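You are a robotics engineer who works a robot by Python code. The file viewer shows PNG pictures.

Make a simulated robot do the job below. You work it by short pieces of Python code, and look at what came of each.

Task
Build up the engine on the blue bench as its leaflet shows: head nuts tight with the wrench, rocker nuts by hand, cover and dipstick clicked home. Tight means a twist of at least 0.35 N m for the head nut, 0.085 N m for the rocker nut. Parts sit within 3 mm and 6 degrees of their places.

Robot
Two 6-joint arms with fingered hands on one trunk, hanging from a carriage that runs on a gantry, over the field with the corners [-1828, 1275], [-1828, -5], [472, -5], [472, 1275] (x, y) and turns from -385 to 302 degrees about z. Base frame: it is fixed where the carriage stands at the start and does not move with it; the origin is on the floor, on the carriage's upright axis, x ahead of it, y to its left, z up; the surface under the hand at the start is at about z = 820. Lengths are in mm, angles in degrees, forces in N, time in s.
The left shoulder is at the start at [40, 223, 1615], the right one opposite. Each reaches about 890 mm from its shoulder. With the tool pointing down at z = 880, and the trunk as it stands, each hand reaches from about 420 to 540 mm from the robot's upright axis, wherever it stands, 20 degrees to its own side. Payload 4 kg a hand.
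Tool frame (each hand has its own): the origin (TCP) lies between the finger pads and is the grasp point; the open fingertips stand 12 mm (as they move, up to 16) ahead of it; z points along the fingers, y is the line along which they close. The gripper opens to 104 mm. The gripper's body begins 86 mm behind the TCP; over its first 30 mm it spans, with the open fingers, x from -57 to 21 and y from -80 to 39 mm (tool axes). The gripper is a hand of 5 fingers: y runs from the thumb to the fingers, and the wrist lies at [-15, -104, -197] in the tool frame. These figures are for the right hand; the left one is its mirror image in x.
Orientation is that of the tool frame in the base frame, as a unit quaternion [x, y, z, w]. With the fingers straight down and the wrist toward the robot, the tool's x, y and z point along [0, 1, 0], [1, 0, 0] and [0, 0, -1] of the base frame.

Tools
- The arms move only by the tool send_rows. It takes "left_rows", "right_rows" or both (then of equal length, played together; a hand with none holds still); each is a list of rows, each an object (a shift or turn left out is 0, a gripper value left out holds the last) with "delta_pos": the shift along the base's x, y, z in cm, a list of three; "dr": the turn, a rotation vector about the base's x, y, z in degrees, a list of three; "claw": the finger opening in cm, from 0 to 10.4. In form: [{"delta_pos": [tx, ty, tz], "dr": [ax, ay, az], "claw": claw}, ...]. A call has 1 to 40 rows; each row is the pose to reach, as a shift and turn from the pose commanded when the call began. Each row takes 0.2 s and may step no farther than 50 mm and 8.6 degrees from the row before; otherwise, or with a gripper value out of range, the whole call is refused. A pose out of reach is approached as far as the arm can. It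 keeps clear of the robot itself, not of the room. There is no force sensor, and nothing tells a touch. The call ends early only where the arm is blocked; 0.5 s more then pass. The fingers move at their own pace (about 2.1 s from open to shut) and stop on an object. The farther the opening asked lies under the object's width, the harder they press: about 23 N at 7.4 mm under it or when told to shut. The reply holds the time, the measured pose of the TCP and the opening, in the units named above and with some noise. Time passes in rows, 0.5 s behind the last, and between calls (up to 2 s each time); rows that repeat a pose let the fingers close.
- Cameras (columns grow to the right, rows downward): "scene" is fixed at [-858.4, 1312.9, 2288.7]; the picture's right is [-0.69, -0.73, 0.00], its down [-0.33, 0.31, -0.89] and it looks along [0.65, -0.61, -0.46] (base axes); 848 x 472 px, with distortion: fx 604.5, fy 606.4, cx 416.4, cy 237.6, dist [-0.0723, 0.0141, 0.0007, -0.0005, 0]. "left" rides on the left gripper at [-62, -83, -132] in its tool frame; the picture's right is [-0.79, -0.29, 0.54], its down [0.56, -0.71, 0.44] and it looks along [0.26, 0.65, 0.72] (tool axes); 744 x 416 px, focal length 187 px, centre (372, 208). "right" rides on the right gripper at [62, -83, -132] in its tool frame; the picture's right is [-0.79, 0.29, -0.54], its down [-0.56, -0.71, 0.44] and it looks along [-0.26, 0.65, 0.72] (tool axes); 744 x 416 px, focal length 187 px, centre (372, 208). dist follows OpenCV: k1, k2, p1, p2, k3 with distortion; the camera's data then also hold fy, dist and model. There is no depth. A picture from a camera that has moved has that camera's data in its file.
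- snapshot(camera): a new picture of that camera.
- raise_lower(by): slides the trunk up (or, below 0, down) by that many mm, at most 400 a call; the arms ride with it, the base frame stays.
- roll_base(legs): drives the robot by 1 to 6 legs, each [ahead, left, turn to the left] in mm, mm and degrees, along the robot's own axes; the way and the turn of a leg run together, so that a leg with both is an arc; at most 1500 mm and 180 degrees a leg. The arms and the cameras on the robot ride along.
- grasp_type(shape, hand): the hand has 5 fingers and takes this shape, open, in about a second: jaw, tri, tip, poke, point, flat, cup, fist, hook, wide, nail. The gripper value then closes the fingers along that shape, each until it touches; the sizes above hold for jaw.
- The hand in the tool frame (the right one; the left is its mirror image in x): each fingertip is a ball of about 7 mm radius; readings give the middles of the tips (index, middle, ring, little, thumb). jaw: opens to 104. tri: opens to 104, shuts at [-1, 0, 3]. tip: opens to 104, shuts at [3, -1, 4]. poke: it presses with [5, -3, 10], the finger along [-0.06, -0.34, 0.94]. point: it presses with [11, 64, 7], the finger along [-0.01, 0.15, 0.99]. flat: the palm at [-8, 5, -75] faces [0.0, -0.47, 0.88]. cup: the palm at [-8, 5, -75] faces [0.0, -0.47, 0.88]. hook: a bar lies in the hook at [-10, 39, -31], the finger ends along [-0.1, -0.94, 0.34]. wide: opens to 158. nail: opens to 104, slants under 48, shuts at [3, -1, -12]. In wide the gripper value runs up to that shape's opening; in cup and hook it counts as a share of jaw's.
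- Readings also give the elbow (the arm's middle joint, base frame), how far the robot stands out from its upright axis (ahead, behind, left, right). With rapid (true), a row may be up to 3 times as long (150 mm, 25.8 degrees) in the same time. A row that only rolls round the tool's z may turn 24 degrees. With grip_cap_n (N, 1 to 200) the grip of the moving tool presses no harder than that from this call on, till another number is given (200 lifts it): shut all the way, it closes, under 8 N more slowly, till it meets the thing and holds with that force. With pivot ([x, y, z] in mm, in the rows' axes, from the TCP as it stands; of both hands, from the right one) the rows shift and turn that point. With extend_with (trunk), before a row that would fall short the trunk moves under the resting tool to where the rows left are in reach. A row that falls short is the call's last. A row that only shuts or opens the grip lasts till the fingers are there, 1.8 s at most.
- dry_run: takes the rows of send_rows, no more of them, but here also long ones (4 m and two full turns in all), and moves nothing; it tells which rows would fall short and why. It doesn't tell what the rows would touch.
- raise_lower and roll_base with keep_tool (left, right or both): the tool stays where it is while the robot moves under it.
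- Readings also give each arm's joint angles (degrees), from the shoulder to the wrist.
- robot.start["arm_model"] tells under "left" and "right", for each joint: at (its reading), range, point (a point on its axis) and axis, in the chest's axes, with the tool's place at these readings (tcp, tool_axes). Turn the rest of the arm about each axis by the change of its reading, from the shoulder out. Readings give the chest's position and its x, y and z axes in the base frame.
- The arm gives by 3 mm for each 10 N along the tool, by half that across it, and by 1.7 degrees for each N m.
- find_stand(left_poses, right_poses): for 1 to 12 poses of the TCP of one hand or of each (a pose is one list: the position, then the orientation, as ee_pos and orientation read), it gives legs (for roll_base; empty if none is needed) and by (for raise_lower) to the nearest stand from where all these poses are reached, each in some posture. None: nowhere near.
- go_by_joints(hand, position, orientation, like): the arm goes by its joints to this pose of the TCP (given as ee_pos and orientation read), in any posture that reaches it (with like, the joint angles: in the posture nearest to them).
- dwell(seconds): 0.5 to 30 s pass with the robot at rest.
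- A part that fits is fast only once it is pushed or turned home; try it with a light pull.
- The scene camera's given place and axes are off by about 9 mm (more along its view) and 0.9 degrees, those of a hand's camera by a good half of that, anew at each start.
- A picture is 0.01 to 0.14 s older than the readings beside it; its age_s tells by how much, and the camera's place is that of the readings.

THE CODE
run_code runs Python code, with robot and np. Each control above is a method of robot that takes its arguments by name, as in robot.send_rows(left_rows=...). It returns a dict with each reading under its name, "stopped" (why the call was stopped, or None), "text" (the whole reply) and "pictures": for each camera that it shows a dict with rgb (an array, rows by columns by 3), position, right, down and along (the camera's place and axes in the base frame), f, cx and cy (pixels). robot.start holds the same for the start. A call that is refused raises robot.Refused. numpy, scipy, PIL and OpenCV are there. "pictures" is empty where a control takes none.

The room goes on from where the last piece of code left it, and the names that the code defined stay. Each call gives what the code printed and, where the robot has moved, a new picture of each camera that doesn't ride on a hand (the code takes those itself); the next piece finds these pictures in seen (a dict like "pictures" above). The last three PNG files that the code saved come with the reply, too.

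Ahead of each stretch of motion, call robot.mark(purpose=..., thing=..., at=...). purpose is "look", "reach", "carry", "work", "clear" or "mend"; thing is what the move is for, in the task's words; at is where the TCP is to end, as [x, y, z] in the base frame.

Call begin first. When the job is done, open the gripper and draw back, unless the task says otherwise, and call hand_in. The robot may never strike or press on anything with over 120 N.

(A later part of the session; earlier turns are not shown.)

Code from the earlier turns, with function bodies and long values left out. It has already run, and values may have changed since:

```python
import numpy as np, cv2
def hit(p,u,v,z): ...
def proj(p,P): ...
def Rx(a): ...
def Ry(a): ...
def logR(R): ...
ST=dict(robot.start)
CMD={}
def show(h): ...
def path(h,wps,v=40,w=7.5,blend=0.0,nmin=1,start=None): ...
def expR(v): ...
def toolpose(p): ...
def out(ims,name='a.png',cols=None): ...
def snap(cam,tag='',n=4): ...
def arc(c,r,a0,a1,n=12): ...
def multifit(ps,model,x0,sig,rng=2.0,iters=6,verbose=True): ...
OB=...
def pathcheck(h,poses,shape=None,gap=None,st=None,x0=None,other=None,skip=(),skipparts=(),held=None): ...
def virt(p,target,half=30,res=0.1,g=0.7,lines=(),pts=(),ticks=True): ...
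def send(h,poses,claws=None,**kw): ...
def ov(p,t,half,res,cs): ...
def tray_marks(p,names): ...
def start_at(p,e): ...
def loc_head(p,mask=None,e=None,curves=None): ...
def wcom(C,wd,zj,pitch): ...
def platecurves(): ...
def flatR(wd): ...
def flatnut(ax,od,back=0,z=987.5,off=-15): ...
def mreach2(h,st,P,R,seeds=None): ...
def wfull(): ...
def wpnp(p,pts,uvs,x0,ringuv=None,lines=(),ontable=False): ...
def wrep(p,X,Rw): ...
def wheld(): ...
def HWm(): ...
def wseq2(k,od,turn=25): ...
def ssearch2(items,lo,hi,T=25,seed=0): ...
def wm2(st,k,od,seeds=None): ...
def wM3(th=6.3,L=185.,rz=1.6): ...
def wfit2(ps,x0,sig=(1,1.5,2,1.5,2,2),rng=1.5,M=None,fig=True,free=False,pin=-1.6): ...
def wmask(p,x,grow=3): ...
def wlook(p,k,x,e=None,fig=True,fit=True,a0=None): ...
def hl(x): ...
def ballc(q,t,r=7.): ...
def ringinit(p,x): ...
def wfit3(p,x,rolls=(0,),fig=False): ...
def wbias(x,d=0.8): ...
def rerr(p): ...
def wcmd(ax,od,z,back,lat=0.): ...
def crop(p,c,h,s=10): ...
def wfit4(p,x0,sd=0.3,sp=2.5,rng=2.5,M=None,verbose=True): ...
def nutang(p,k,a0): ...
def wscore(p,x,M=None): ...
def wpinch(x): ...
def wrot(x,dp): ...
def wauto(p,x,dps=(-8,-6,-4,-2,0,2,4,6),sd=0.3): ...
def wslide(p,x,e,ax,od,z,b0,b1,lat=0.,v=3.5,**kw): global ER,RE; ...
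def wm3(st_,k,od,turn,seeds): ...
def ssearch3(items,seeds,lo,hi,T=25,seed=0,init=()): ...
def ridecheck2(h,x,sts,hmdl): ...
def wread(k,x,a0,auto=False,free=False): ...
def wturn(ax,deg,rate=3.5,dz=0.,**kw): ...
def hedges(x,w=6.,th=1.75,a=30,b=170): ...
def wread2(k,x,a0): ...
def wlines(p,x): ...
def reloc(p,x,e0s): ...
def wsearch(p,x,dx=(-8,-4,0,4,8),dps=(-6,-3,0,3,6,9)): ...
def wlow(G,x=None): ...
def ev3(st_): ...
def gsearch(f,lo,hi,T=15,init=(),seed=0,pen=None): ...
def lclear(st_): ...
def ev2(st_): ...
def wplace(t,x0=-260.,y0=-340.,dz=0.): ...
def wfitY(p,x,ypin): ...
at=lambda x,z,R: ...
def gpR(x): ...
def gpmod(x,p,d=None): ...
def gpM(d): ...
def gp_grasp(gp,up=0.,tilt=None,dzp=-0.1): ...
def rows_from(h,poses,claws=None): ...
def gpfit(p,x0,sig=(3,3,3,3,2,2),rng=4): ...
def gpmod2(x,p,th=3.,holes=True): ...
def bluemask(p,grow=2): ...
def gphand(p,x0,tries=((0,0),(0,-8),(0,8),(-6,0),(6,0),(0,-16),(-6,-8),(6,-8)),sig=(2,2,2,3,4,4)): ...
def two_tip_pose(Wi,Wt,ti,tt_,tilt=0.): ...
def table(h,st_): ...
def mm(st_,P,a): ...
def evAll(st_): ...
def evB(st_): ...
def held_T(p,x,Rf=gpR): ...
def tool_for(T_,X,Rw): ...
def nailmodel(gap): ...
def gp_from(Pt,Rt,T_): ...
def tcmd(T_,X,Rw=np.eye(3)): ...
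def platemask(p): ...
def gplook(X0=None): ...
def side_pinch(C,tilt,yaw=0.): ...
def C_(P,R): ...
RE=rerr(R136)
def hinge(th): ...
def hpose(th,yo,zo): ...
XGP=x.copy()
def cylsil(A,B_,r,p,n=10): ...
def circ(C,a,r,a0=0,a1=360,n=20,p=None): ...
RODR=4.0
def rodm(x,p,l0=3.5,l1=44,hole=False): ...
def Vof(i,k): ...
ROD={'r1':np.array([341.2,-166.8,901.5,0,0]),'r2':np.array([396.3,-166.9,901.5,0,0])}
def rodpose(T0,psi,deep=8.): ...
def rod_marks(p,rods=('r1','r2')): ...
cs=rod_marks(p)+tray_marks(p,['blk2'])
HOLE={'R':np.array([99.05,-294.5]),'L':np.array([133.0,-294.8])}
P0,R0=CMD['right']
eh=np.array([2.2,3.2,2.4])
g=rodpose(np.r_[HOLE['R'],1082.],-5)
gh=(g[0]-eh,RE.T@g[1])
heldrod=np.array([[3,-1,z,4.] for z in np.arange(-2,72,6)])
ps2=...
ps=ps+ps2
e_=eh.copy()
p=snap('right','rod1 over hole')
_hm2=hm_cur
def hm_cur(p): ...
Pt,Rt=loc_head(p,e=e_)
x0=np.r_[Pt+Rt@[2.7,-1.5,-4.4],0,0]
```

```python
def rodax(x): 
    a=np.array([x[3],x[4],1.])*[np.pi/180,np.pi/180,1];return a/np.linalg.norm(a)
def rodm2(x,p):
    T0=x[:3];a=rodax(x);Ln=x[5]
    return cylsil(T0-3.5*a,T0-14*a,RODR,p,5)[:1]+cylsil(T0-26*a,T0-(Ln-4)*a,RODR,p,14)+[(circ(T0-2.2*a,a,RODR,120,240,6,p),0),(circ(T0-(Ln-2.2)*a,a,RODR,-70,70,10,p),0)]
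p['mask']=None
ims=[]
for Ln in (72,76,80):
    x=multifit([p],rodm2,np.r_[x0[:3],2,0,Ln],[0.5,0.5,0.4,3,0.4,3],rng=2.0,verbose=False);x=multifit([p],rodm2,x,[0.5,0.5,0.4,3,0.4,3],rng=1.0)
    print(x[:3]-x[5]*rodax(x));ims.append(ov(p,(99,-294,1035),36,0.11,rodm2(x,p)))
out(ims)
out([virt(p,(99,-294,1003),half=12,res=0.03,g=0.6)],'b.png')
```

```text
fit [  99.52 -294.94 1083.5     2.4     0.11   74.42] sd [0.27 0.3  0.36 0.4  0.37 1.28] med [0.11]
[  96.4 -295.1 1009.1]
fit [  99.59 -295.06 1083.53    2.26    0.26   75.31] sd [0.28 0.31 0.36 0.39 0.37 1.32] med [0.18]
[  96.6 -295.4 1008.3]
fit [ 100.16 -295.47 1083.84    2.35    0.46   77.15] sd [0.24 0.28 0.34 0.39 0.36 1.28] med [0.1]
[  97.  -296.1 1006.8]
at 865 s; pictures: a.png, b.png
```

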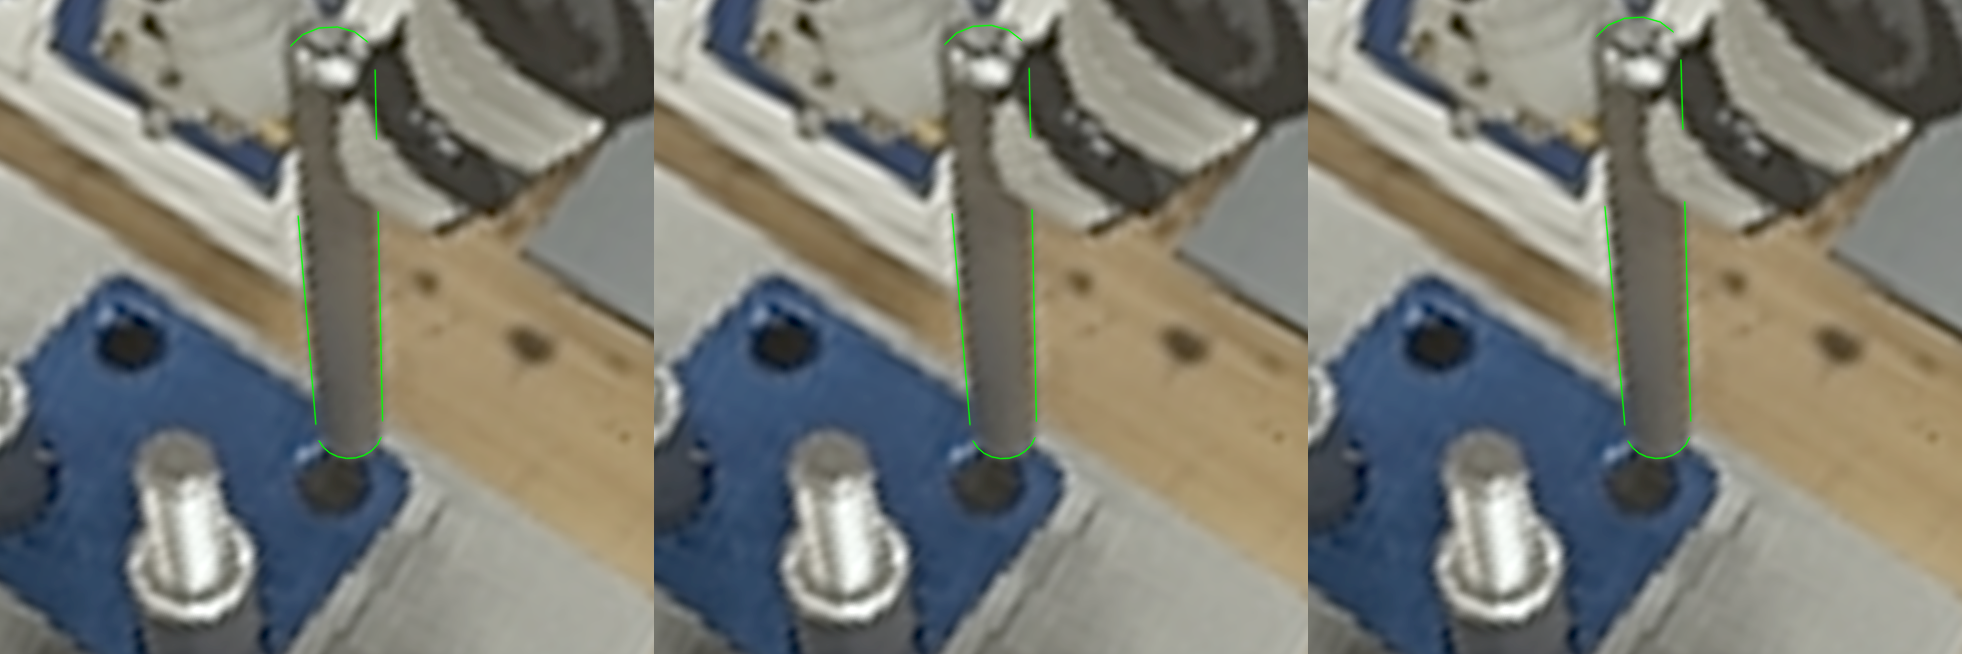

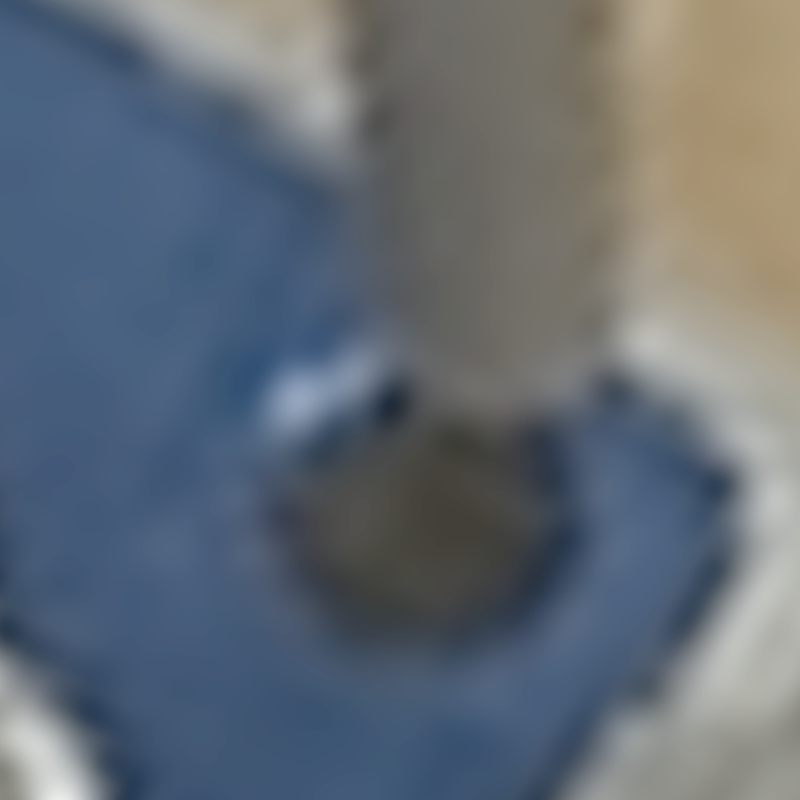

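```python
xr=np.array([99.55,-295.0,1083.5,2.33,0.15,75.])
e_=np.array([2.6,2.8,4.0])
def rod_T(p,xr):
    Pt,Rt=toolpose(p);return (xr[:3]-Pt)@Rt, Rt
def rod_cmd(p,xr,top,e):
    t,Rt=rod_T(p,xr);M=Ry(-xr[3])@Rx(xr[4]);Rn=M@Rt
    return np.array(top)-Rn@t-e, M@p['cmd'][1]
print(Ry(-xr[3])@Rx(xr[4])@rodax(xr))
g1=rod_cmd(p,xr,np.r_[HOLE['R'],1076.],e_);g2=rod_cmd(p,xr,np.r_[HOLE['R'],1066.],e_);g3=rod_cmd(p,xr,np.r_[HOLE['R'],1030.],np.array([2.7,3.0,3.2]))
ps=[((CMD['right'][0]+g1[0])/2,g1[1]),g1,(g1[0]-[0,0,3],g1[1]),(g1[0]-[0,0,6.5],g1[1]),g2]+path('right',[g3],v=11,start=g2)
print(pathcheck('right',ps,'tip',7))
send('right',ps);show('right');pin=p
p=snap('right','rod1 in hole');print(p['tips'])
Pt,Rt=loc_head(p,e=[2.7,3,3.2])
x0=np.r_[Pt+Rt@rod_T(pin,xr)[0],0,0];print(x0)
out([ov(p,(105,-290,1005),40,0.09,rodm(x0,p,l1=35)+[(arc(np.r_[HOLE['R'],993.5],4.9,0,360,20),0)]),virt(p,(105,-290,1005),half=40,res=0.09)])
```

```text
[-0. -0.  1.]
{'margin': 36.3, 'clear': (16.8, 'pedR', 'thumbtip', 9), 'jump': 4, 'n': 10, 'x': array([ 17.7,  54.2,  60.7,  88.3, -78.6, -74.5])}
right t 868.0 P [  97.6 -298.2 1024.7] err [1.1 2.4 2.3] rerr [-0.5  0.1  0.4] psi -18.2 tilt 2.1 gap 4.2 q [ 16.2  55.2  62.6  89.6 -77.9 -74.1]
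[[  5.6   6.    2.8]
 [ -9.8  -3.  -54.9]
 [-26.5  -5.6 -63.5]
 [-42.3  -7.6 -69. ]
 [  0.2  -6.1   2.1]]
fit [ 0.06 -0.08 -0.19  0.12 -0.02 -0.17] sd [0.2  0.23 0.19 0.07 0.07 0.05] n 261 / 352 med 0.23
tool by camera [  98.4 -298.1 1025.1] minus reading [0.8 0.1 0.4] minus cmd [1.9 2.5 2.6]
[  98.3 -295.  1029.5    0.     0. ]
at 868 s; pictures: scene, a.png
```

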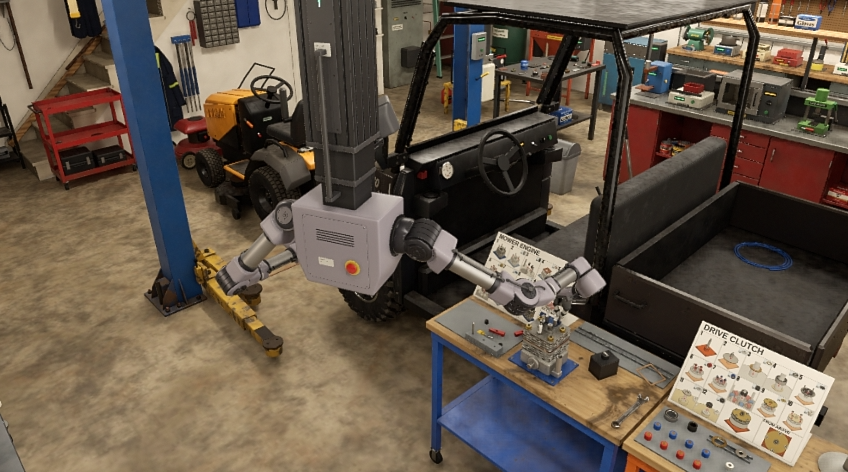

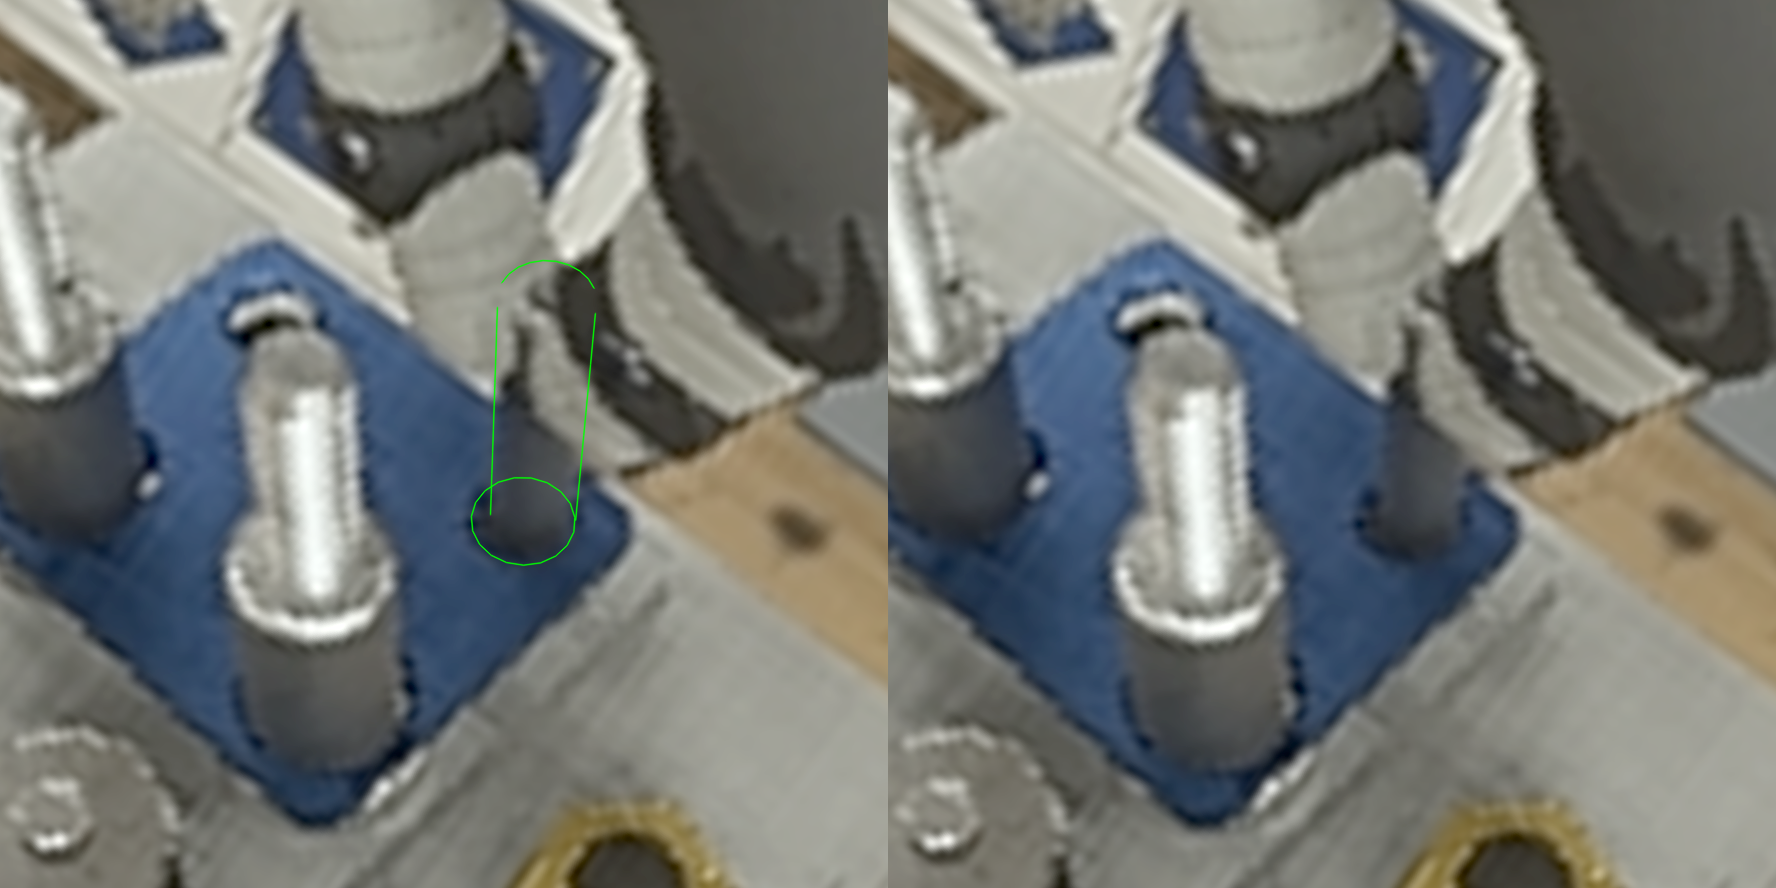

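```python
P0,R0=CMD['right']
robot.mark(purpose='clear',thing='pushrod',at=list(map(float,P0+e_+[0,0,22])))
send('right',[(P0,R0),(P0+[0,0,6],R0),(P0+[0,0,18],R0),(P0+[0,0,24],R0)],[26]*4);show('right')
p=snap('right','rod1 set')
Pt,Rt=loc_head(p,e=[2.3,2.7,3.2])
x0=np.r_[HOLE['R'],1018,0,0]
out([ov(p,(105,-290,1005),30,0.07,rodm(x0,p,l1=22)+[(arc(np.r_[HOLE['R'],993.5],4.9,0,360,20),0)]),virt(p,(105,-290,1005),half=30,res=0.07)])
```

```text
right t 870.3 P [  98.  -298.5 1048.9] err [1.5 2.1 2.5] rerr [-0.5  0.1  0.5] psi -18.1 tilt 2.1 gap 28.0 q [ 14.5  58.1  66.6  92.1 -77.8 -70.9]
fit [-0.12 -0.2  -0.15  0.05 -0.05 -0.04] sd [0.23 0.26 0.2  0.07 0.07 0.05] n 276 / 364 med 0.24
tool by camera [  97.8 -298.2 1048.3] minus reading [-0.2  0.3 -0.6] minus cmd [1.4 2.4 1.9]
at 870 s; pictures: scene, a.png
```

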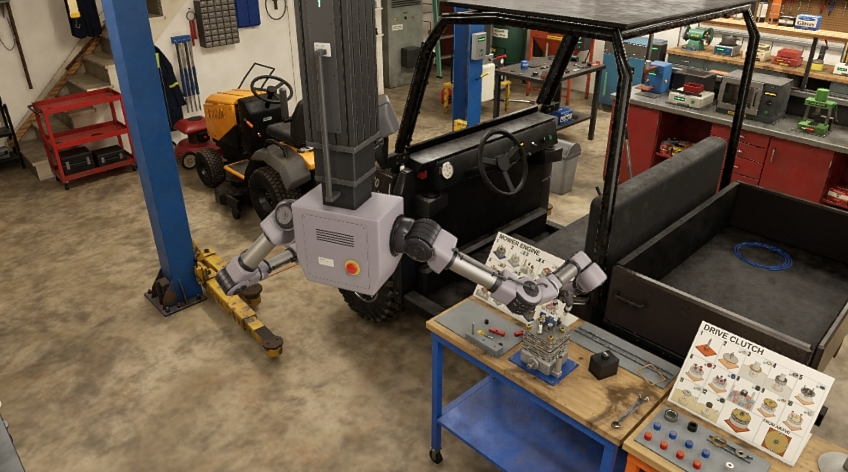

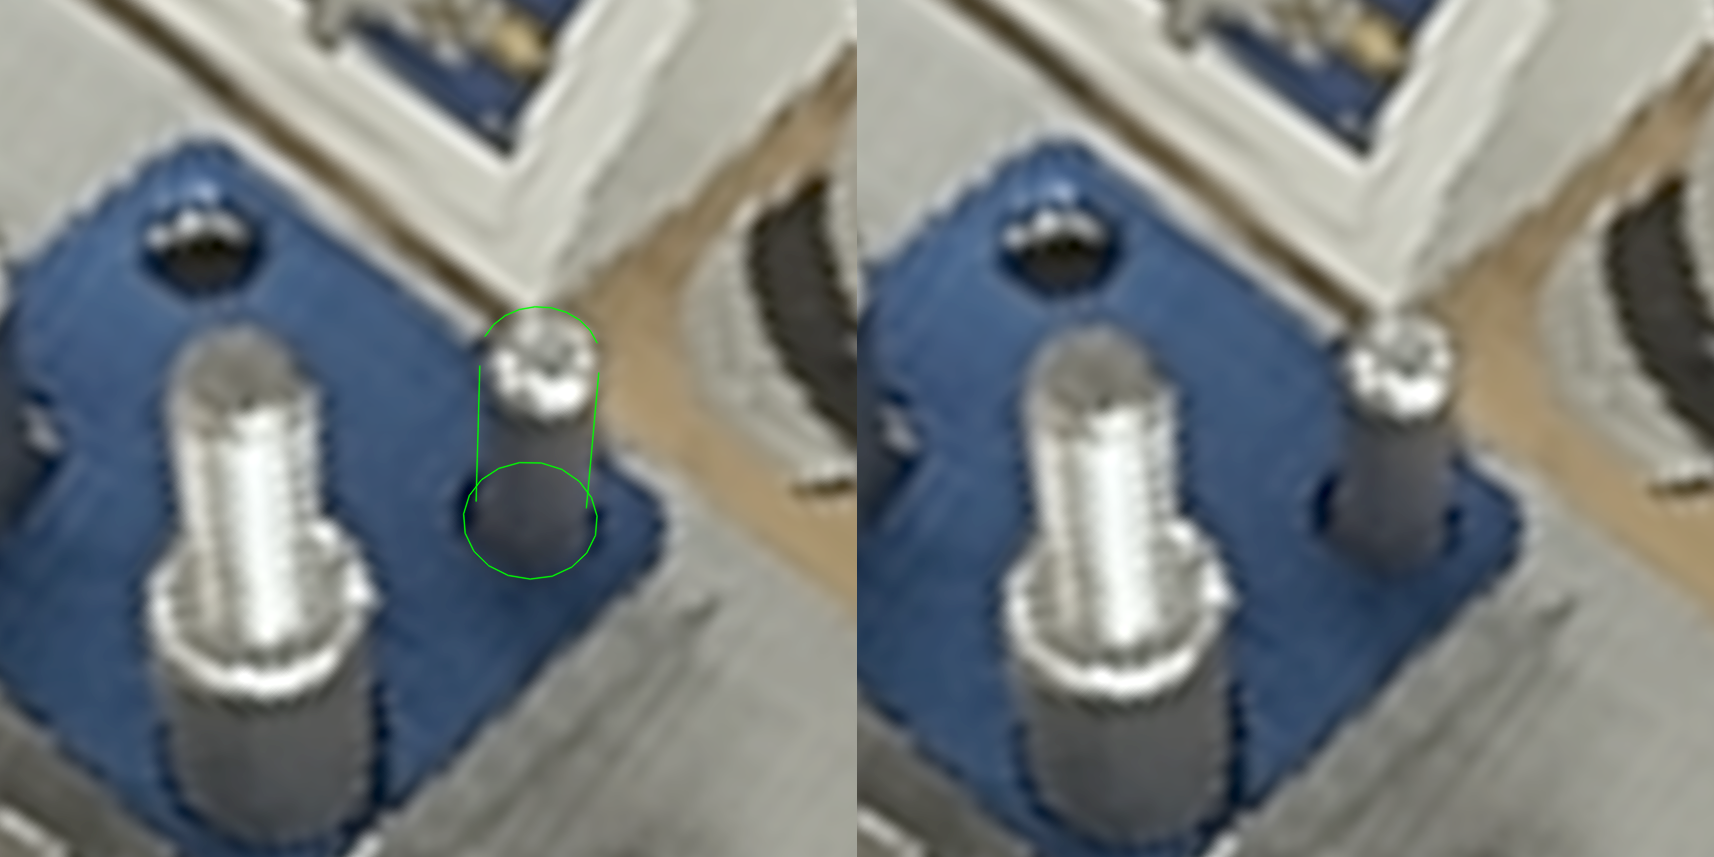

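```python
p['mask']=None
x=multifit([p],lambda x,p:rodm(x,p,l1=20),x0,[0.5,0.5,2,0.7,0.7],rng=1.5)
OB.pop('r1');OB['rodR']=('c',np.r_[HOLE['R'],1005.],np.array([4.,12.5]),None)
e_=np.array([2.2,2.3,4.0])
g=rodpose(ROD['r2'],-8,12);P0,R0=CMD['right']
hov=C_(g[0]+[0,0,32],g[1])
ps=path('right',[(P0+[8,-3,22],R0),(P0+[110,20,26],None),(hov[0]+[-30,-14,45],hov[1]),hov],v=45,blend=20)
print(pathcheck('right',ps,'tip',28))
robot.mark(purpose='reach',thing='pushrod',at=list(map(float,g[0])))
send('right',ps);show('right')
p=snap('right','rod2 hover');start_at(p,e_)
cs=rod_marks(p,('r2',))+tray_marks(p,['blk2','rk2'])
Pt,Rt=loc_head(p,curves=cs)
out([ov(p,(370,-180,865),65,0.14,cs)])
```

```text
fit [  98.68 -294.65 1016.78    0.02    0.01] sd [0.33 0.37 0.77 0.65 0.66] med [0.22]
{'margin': 25.4, 'clear': (15.7, 'r2', 'indextip', 9), 'jump': 11, 'n': 10, 'x': array([ -0.2,  13.9,  99.8,  39.2, -72.2, -44. ])}
right t 872.8 P [ 395.5 -170.2  924.1] err [1.5 2.2 3.1] rerr [-0.3  0.1  0.7] psi -20.9 tilt 0.3 gap 28.0 q [ -0.6  14.1 100.7  39.4 -72.6 -44.2]
fit [-0.14  0.18 -0.13 -0.04 -0.01  0.01] sd [0.36 0.25 0.34 0.07 0.09 0.05] n 115 / 126 med 0.15
tool by camera [ 395.5 -169.2  924.2] minus reading [-0.   1.   0.1] minus cmd [1.5 3.1 3.2]
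at 873 s; pictures: scene, a.png
```

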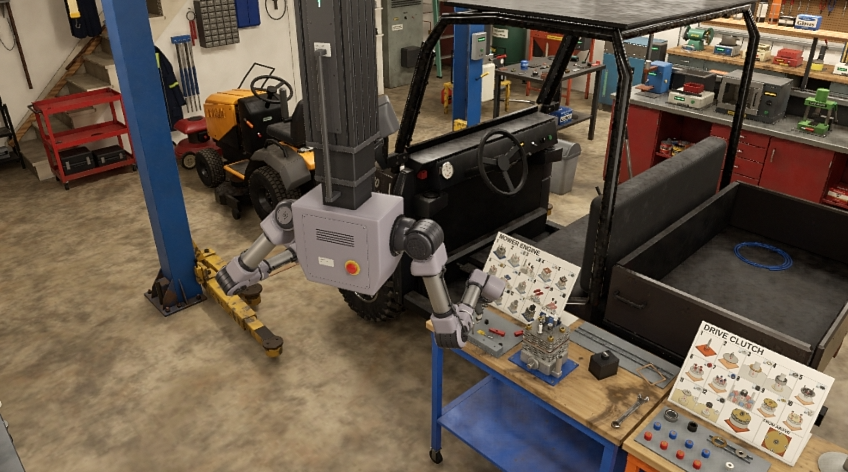

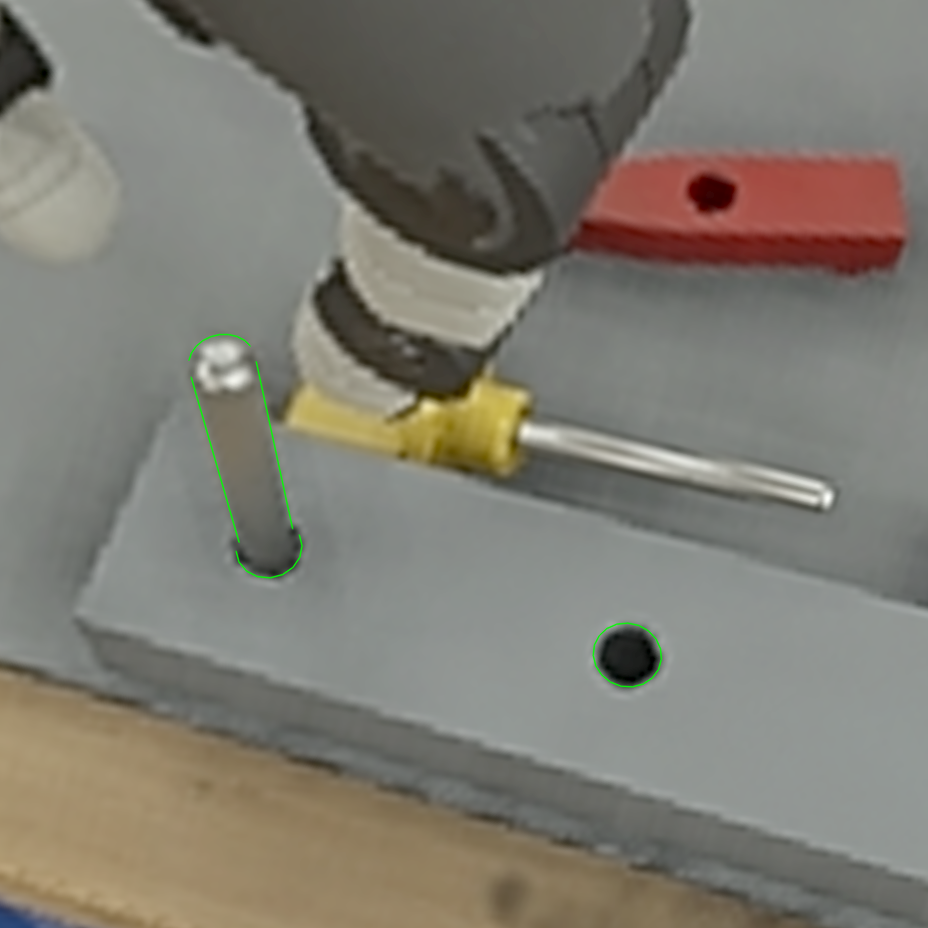

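```python
e_=np.array([2.0,3.0,3.4])
GROD=np.array([3.,-0.6,3.3])
g=rodpose(ROD['r2'],-8,12)
ps=path('right',[C_(*g)],v=16)
send('right',ps,[22]*len(ps))
send('right',[CMD['right']]*2,[0,0],grip_cap_n=4);show('right')
p=snap('right','rod2 pinch');start_at(p,e_);print(p['tips'])
cs=rod_marks(p,('r2',))+tray_marks(p,['blk2','rk2'])
Pt,Rt=loc_head(p,curves=cs);trod=(ROD['r2'][:3]-Pt)@Rt;print(trod);pa=p
assert 4.5<ST['right_finger_gap']<10
P0,R0=CMD['right'];eh=np.array([2.4,2.8,3.8])
g=rodpose(np.r_[HOLE['L'],1081.],-5,12);gh=(g[0]-eh,RE.T@g[1])
ps=path('right',[(P0+[0,0,32],R0)],v=12)[:-1]
ps=ps+path('right',[(P0+[0,0,60],R0),(np.array([280,-255,1062.]),gh[1]),(gh[0]+[55,-3,5],gh[1]),gh],v=30,blend=20,start=ps[-1])
heldrod=np.array([[3,-1,z,4.] for z in np.arange(-5,64,6)])
print(pathcheck('right',ps,'tip',7,held=heldrod,skip=('r2','holder','tray','table')))
robot.mark(purpose='carry',thing='pushrod',at=list(map(float,g[0]-[0,0,60])))
send('right',ps);show('right');e_=eh.copy()
p=snap('right','rod2 over hole');print(p['tips'])
Pt,Rt=loc_head(p,e=e_);e_=Pt-p['cmd'][0]
x0=np.r_[Pt+Rt@trod,0,0];p['mask']=None
x=multifit([p],rodm2,np.r_[x0[:3],1,0,75],[0.5,0.5,0.4,3,0.4,0.5],rng=2.5,verbose=False);x=multifit([p],rodm2,x,[0.5,0.5,0.4,3,0.4,0.5],rng=1.0);print(x[:3]-x[5]*rodax(x));xr=x
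out([ov(pa,ROD['r2'][:3]-[0,0,15],45,0.1,cs),ov(p,(128,-292,1030),45,0.1,rodm2(x,p)+[(arc(np.r_[HOLE['L'],993.5],4.9,0,360,20),0)])])
```

```text
right t 875.5 P [ 393.8 -170.7  893.5] err [0.  2.2 4.1] rerr [-0.4 -0.   0.7] psi -20.9 tilt 0.1 gap 3.7 q [  0.   12.9  94.8  39.5 -68.6 -48.1]
[[  6.5   8.4   4.4]
 [-10.3  -3.9 -52.9]
 [-25.6  -6.5 -61. ]
 [-41.7  -9.4 -66.5]
 [  0.1  -9.2   3.3]]
fit [-0.09  0.08  0.04 -0.01 -0.03 -0.01] sd [0.33 0.21 0.35 0.07 0.09 0.05] n 103 / 110 med 0.14
tool by camera [ 395.6 -169.2  893.3] minus reading [ 1.8  1.5 -0.2] minus cmd [1.8 3.8 3.9]
[ 2.3 -0.2 -8.2]
Traceback (most recent call last):
  File "code530", line 10, in <module>
    assert 4.5<ST['right_finger_gap']<10
           ^^^^^^^^^^^^^^^^^^^^^^^^^^^^^
AssertionError
at 876 s; pictures: scene
```

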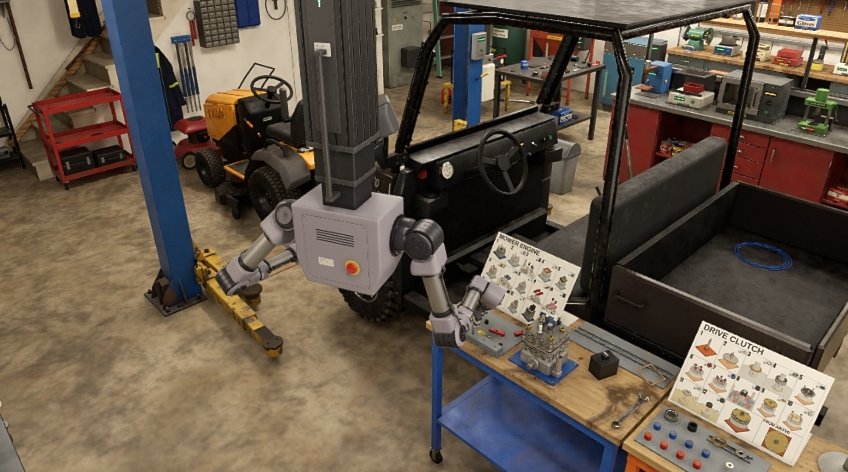

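```python
p=snap('right','rod2 pinch');start_at(p,[1.8,3.8,3.9]);show('right');print(p['tips'])
out([ov(pa,ROD['r2'][:3]-[0,0,15],30,0.07,cs),virt(pa,ROD['r2'][:3]-[0,0,15],half=30,res=0.07)])
```

```text
right t 875.5 P [ 393.8 -170.7  893.5] err [0.  2.2 4.1] rerr [-0.4 -0.   0.7] psi -20.9 tilt 0.1 gap 3.7 q [  0.   12.9  94.8  39.5 -68.6 -48.1]
[[  6.5   8.4   4.4]
 [-10.3  -3.9 -52.9]
 [-25.6  -6.5 -61. ]
 [-41.7  -9.4 -66.5]
 [  0.1  -9.2   3.3]]
at 876 s; pictures: a.png
```

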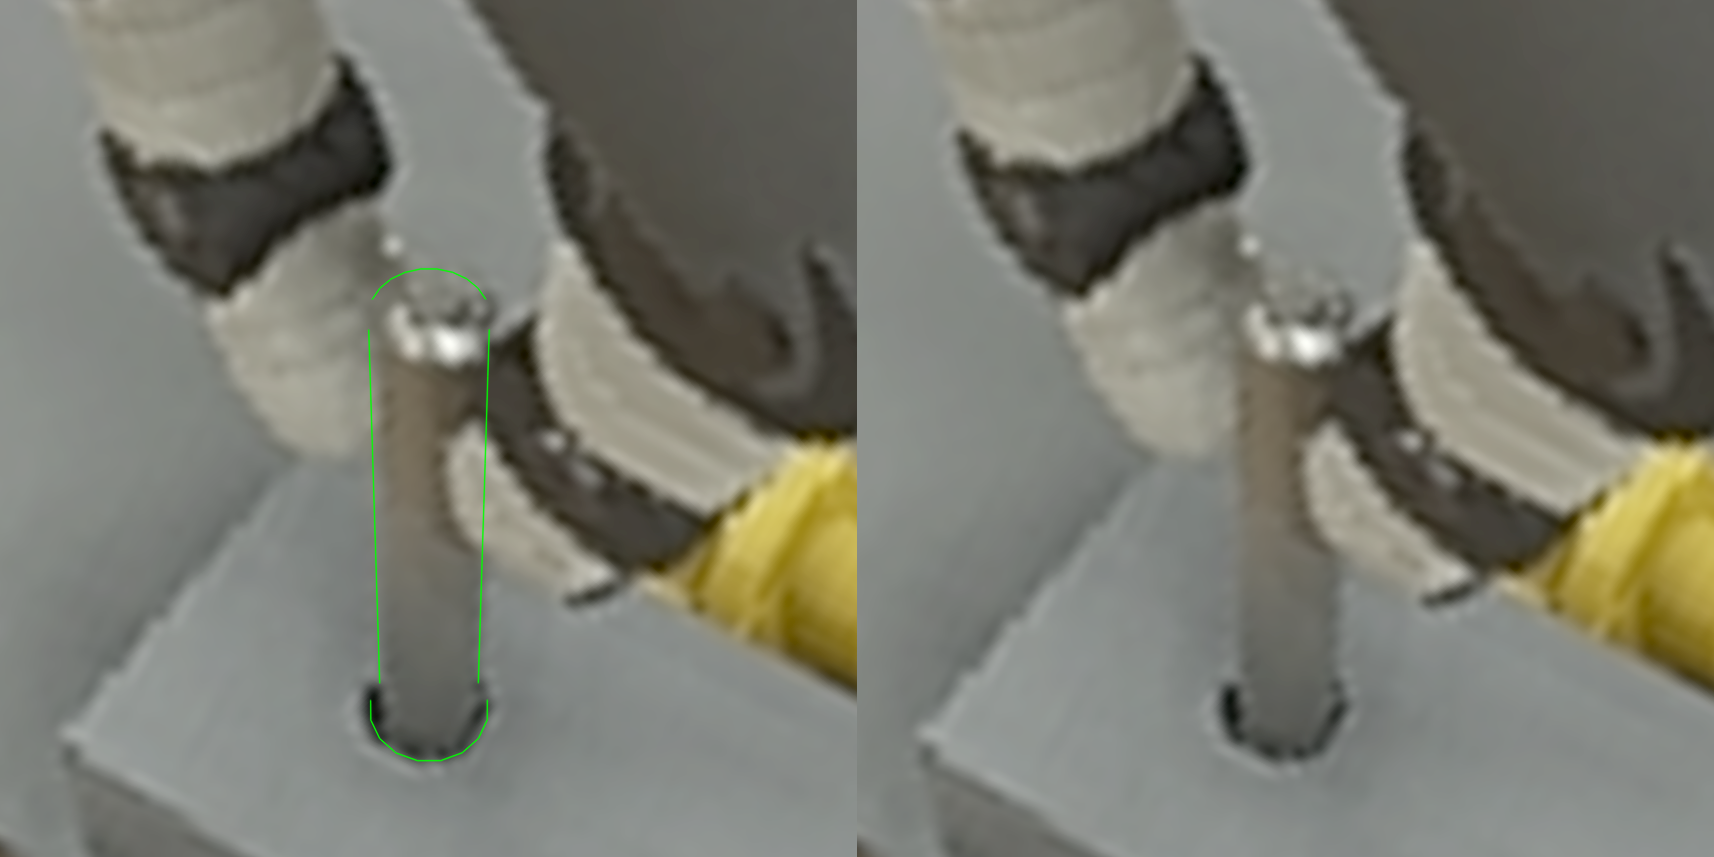

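```python
RODR=3.7
P0,R0=CMD['right'];eh=np.array([2.4,2.8,3.8])
g=rodpose(np.r_[HOLE['L'],1080.],-5,12);gh=(g[0]-eh,RE.T@g[1])
ps=path('right',[(P0+[0,0,32],R0)],v=12)[:-1]
ps=ps+path('right',[(P0+[0,0,60],R0),(np.array([280,-255,1062.]),gh[1]),(gh[0]+[55,-3,5],gh[1]),gh],v=30,blend=20,start=ps[-1])
heldrod=np.array([[3,-1,z,4.] for z in np.arange(-5,64,6)])
print(pathcheck('right',ps,'tip',7,held=heldrod,skip=('r2','holder','tray','table')))
robot.mark(purpose='carry',thing='pushrod',at=list(map(float,g[0]-[0,0,60])))
send('right',ps);show('right');e_=eh.copy()
p=snap('right','rod2 over hole');print(p['tips'])
Pt,Rt=loc_head(p,e=e_);e_=Pt-p['cmd'][0]
x0=np.r_[Pt+Rt@trod,0,0];p['mask']=None
x=multifit([p],rodm2,np.r_[x0[:3],1,0,75],[0.5,0.5,0.4,3,0.4,0.5],rng=2.5,verbose=False);x=multifit([p],rodm2,x,[0.5,0.5,0.4,3,0.4,0.5],rng=1.0);print(x[:3]-x[5]*rodax(x));xr=x
out([ov(p,(128,-292,1030),45,0.1,rodm2(x,p)+[(arc(np.r_[HOLE['L'],993.5],4.9,0,360,20),0)]),virt(p,(128,-292,1030),half=45,res=0.1)])
```

```text
{'margin': 24.5, 'clear': (4.6, 'dip', 'held', 0), 'jump': 6, 'n': 17, 'x': array([ 12.9,  57.8,  76.4,  87.9, -76.8, -61.2])}
right t 879.4 P [ 130.1 -299.2 1069.9] err [-0.1  1.4  2.4] rerr [-0.1 -0.1  0.2] psi -18.4 tilt 0.2 gap 3.7 q [ 12.   58.6  77.2  89.1 -76.2 -61.2]
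[[  6.5   8.4   4.4]
 [-10.4  -3.8 -55.5]
 [-27.1  -4.9 -62.1]
 [-41.9  -8.9 -66.9]
 [  0.1  -9.2   3.3]]
fit [ 0.02 -0.02 -0.29 -0.02 -0.01 -0.04] sd [0.24 0.27 0.16 0.07 0.06 0.04] n 295 / 368 med 0.17
tool by camera [ 131.3 -298.1 1070.7] minus reading [1.2 1.1 0.8] minus cmd [1.  2.5 3.2]
fit [ 132.3  -295.53 1079.19    3.91   -0.68   75.32] sd [0.24 0.27 0.34 0.3  0.26 0.47] med [0.12]
[ 127.2 -294.6 1004.1]
at 879 s; pictures: scene, a.png
```

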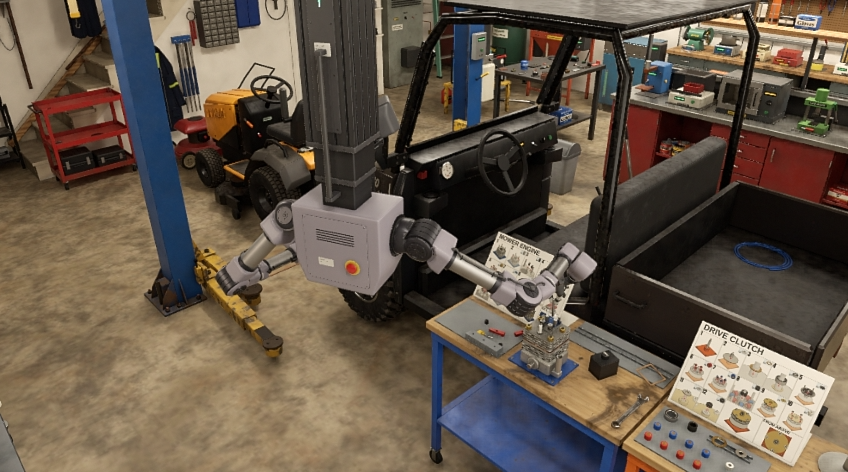

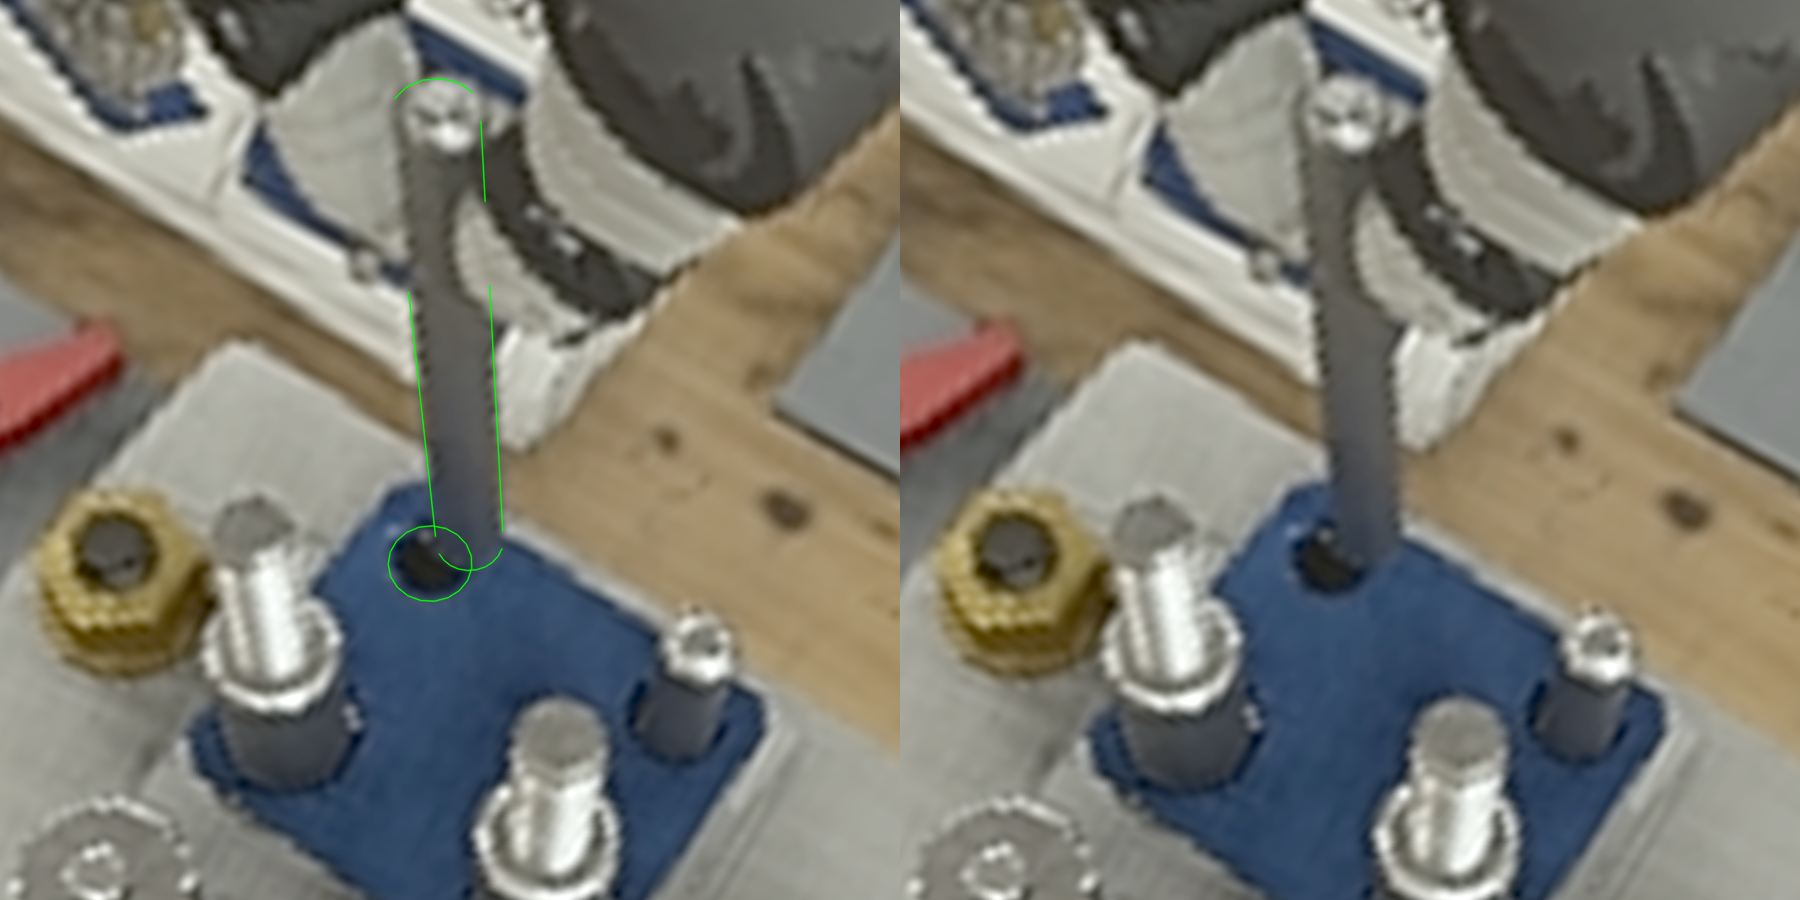

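```python
H2=HOLE['L']+[0.4,0]
g1=rod_cmd(p,xr,np.r_[H2,1075.],e_);g2=rod_cmd(p,xr,np.r_[H2,1065.],e_);g3=rod_cmd(p,xr,np.r_[HOLE['L'],1021.],np.array([1.6,2.7,2.4]))
Rm=expR(0.5*np.degrees(logR(g1[1]@CMD['right'][1].T)))@CMD['right'][1]
ps=[((CMD['right'][0]+g1[0])/2,Rm),g1,(g1[0]-[0,0,2.5],g1[1]),(g1[0]-[0,0,6],g1[1]),g2]+path('right',[g3],v=10,start=g2)
print(pathcheck('right',ps,'tip',7),np.degrees(logR(Rm@CMD['right'][1].T)))
send('right',ps);show('right');pin=p
p=snap('right','rod2 in hole');print(p['tips'])
Pt,Rt=loc_head(p,e=[1.6,2.7,2.4])
x0=np.r_[Pt+Rt@rod_T(pin,xr)[0],0,0];print(x0)
out([ov(p,(128,-290,1005),36,0.09,rodm(x0,p,l1=25)+[(arc(np.r_[HOLE['L'],993.5],4.9,0,360,20),0)]),virt(p,(128,-290,1005),half=36,res=0.09)])
```

```text
{'margin': 39.1, 'clear': (0.4, 'rodR', 'thumb', 10), 'jump': 3, 'n': 11, 'x': array([ 15.4,  51.9,  65.2,  88. , -75.4, -71.8])} [-0.3 -2.  -0. ]
right t 882.0 P [ 134.9 -302.3 1015.9] err [ 3.9 -2.1  5.8] rerr [-0.5 -0.3  0.7] psi -17.9 tilt 4.2 gap 0.0 q [ 14.8  52.7  66.4  89.1 -75.3 -71.7]
[[  6.5   4.1   3.8]
 [-10.1  -3.9 -53.5]
 [-25.7  -5.7 -60.9]
 [-41.4 -10.7 -67. ]
 [ -0.5  -2.9   2.1]]
fit [ 0.11 -0.49 -1.14  0.03 -0.15 -0.16] sd [0.19 0.21 0.14 0.08 0.07 0.04] n 195 / 349 med 0.28
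tool by camera [ 134.1 -299.1 1012.6] minus reading [-0.8  3.2 -3.3] minus cmd [3.1 1.1 2.5]
[ 134.4 -296.4 1021.1    0.     0. ]
at 882 s; pictures: scene, a.png
```

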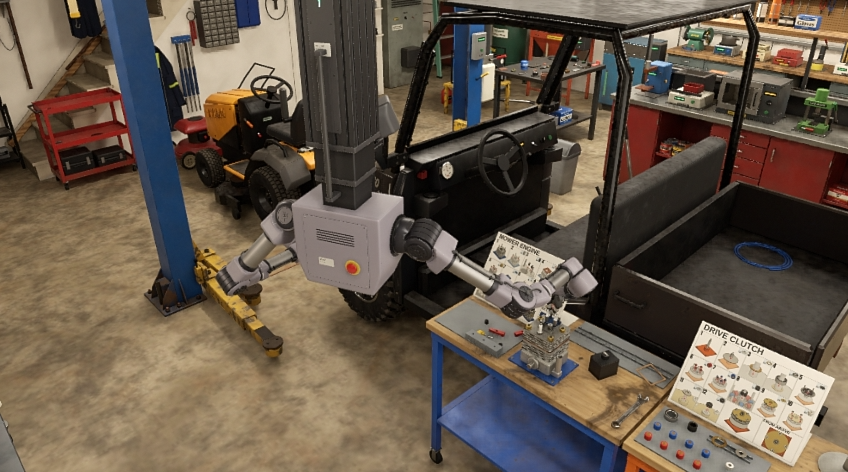

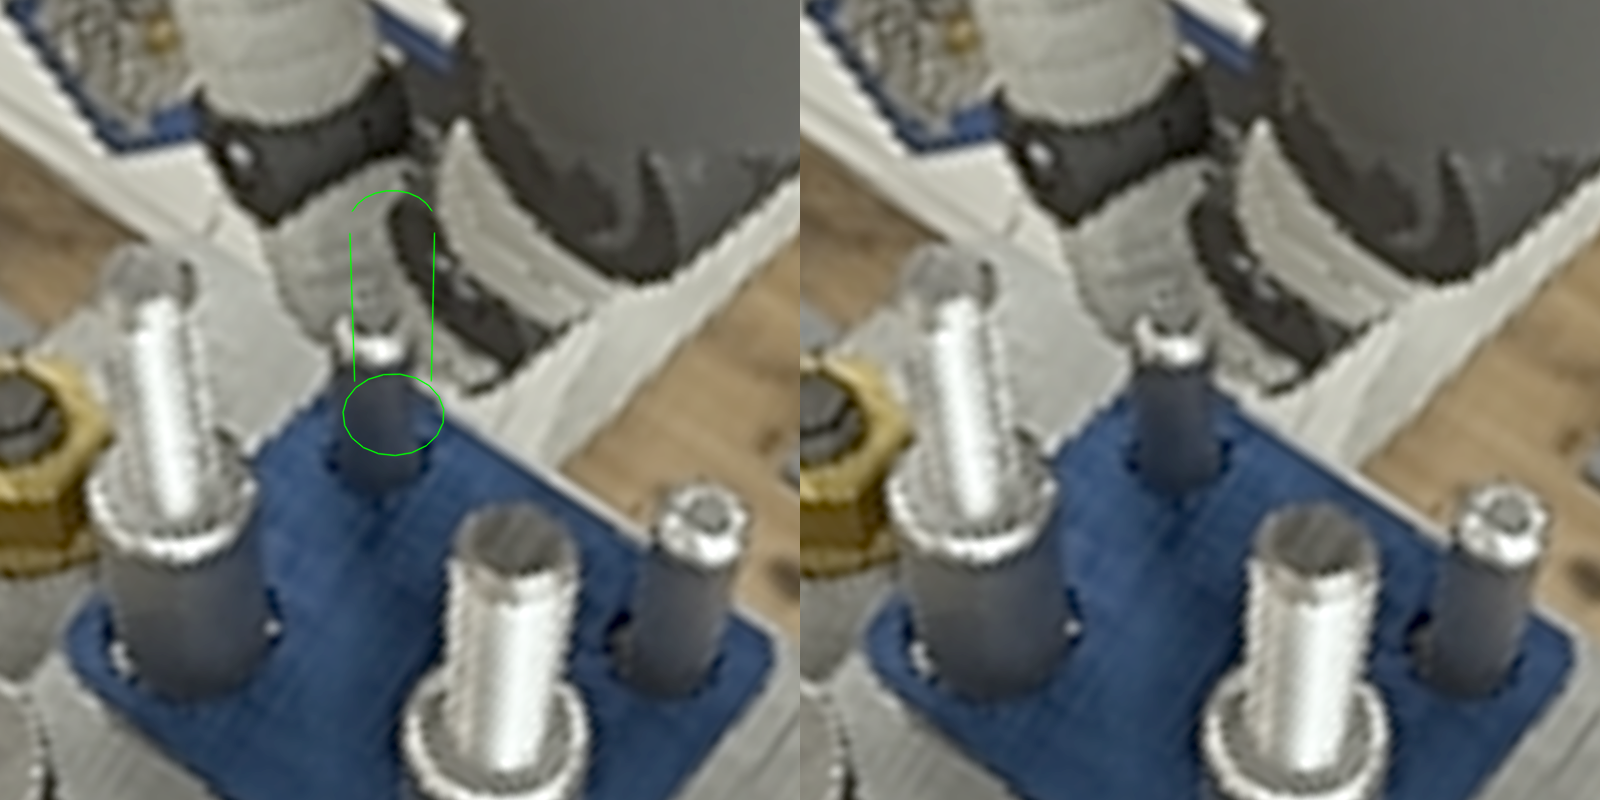

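```python
P0,R0=CMD['right']
robot.mark(purpose='clear',thing='pushrod',at=list(map(float,P0+e_+[0,0,50])))
send('right',[(P0+[0,0,6],R0),(P0+[0,0,16],R0),(P0+[0,0,30],R0),(P0+[0,0,43],R0),(P0+[0,0,50],R0)],[0,0,30,30,30]);show('right')
p=snap('right','rods set')
Pt,Rt=loc_head(p,e=[1.6,2.7,2.4]);p['mask']=None
cs=[]
for k in 'LR':
    x=multifit([p],lambda x,p:rodm(x,p,l1=20),np.r_[HOLE[k],1017,0,0],[0.5,0.5,2,0.7,0.7],rng=1.5);cs+=rodm(x,p,l1=20)
x=gphand(p,XGP,tries=((0,0),),sig=(0.7,0.7,1.5,1,3,1.5))
out([ov(p,(116,-283,1005),40,0.09,cs+gpmod2(x,p)),virt(p,(116,-283,1005),half=40,res=0.09)])
```

```text
right t 883.5 P [ 131.9 -297.3 1062.7] err [0.9 2.9 2.6] rerr [-0.3 -0.2  0.7] psi -17.9 tilt 4.1 gap 27.3 q [ 11.7  58.7  74.3  93.8 -74.9 -65.3]
fit [ 0.11 -0.02 -0.17  0.01  0.03 -0.01] sd [0.23 0.25 0.15 0.07 0.06 0.04] n 298 / 368 med 0.22
tool by camera [ 132.9 -297.4 1063.9] minus reading [ 1.  -0.1  1.2] minus cmd [1.9 2.8 3.8]
fit [ 133.18 -294.82 1018.45    0.02    0.03] sd [0.33 0.37 0.8  0.67 0.68] med [0.31]
fit [  98.38 -294.76 1016.83    0.12    0.04] sd [0.23 0.42 0.92 0.6  0.68] med [0.31]
[32.4] [ 116.5 -268.5  993.4   -0.6   -2.5   -0.1]
tips in plate frame [[39.1, -31.9, 65.8], [7.6, -42.2, 115.5], [-4.6, -24.6, 65.1]]
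at 883 s; pictures: scene, a.png
```

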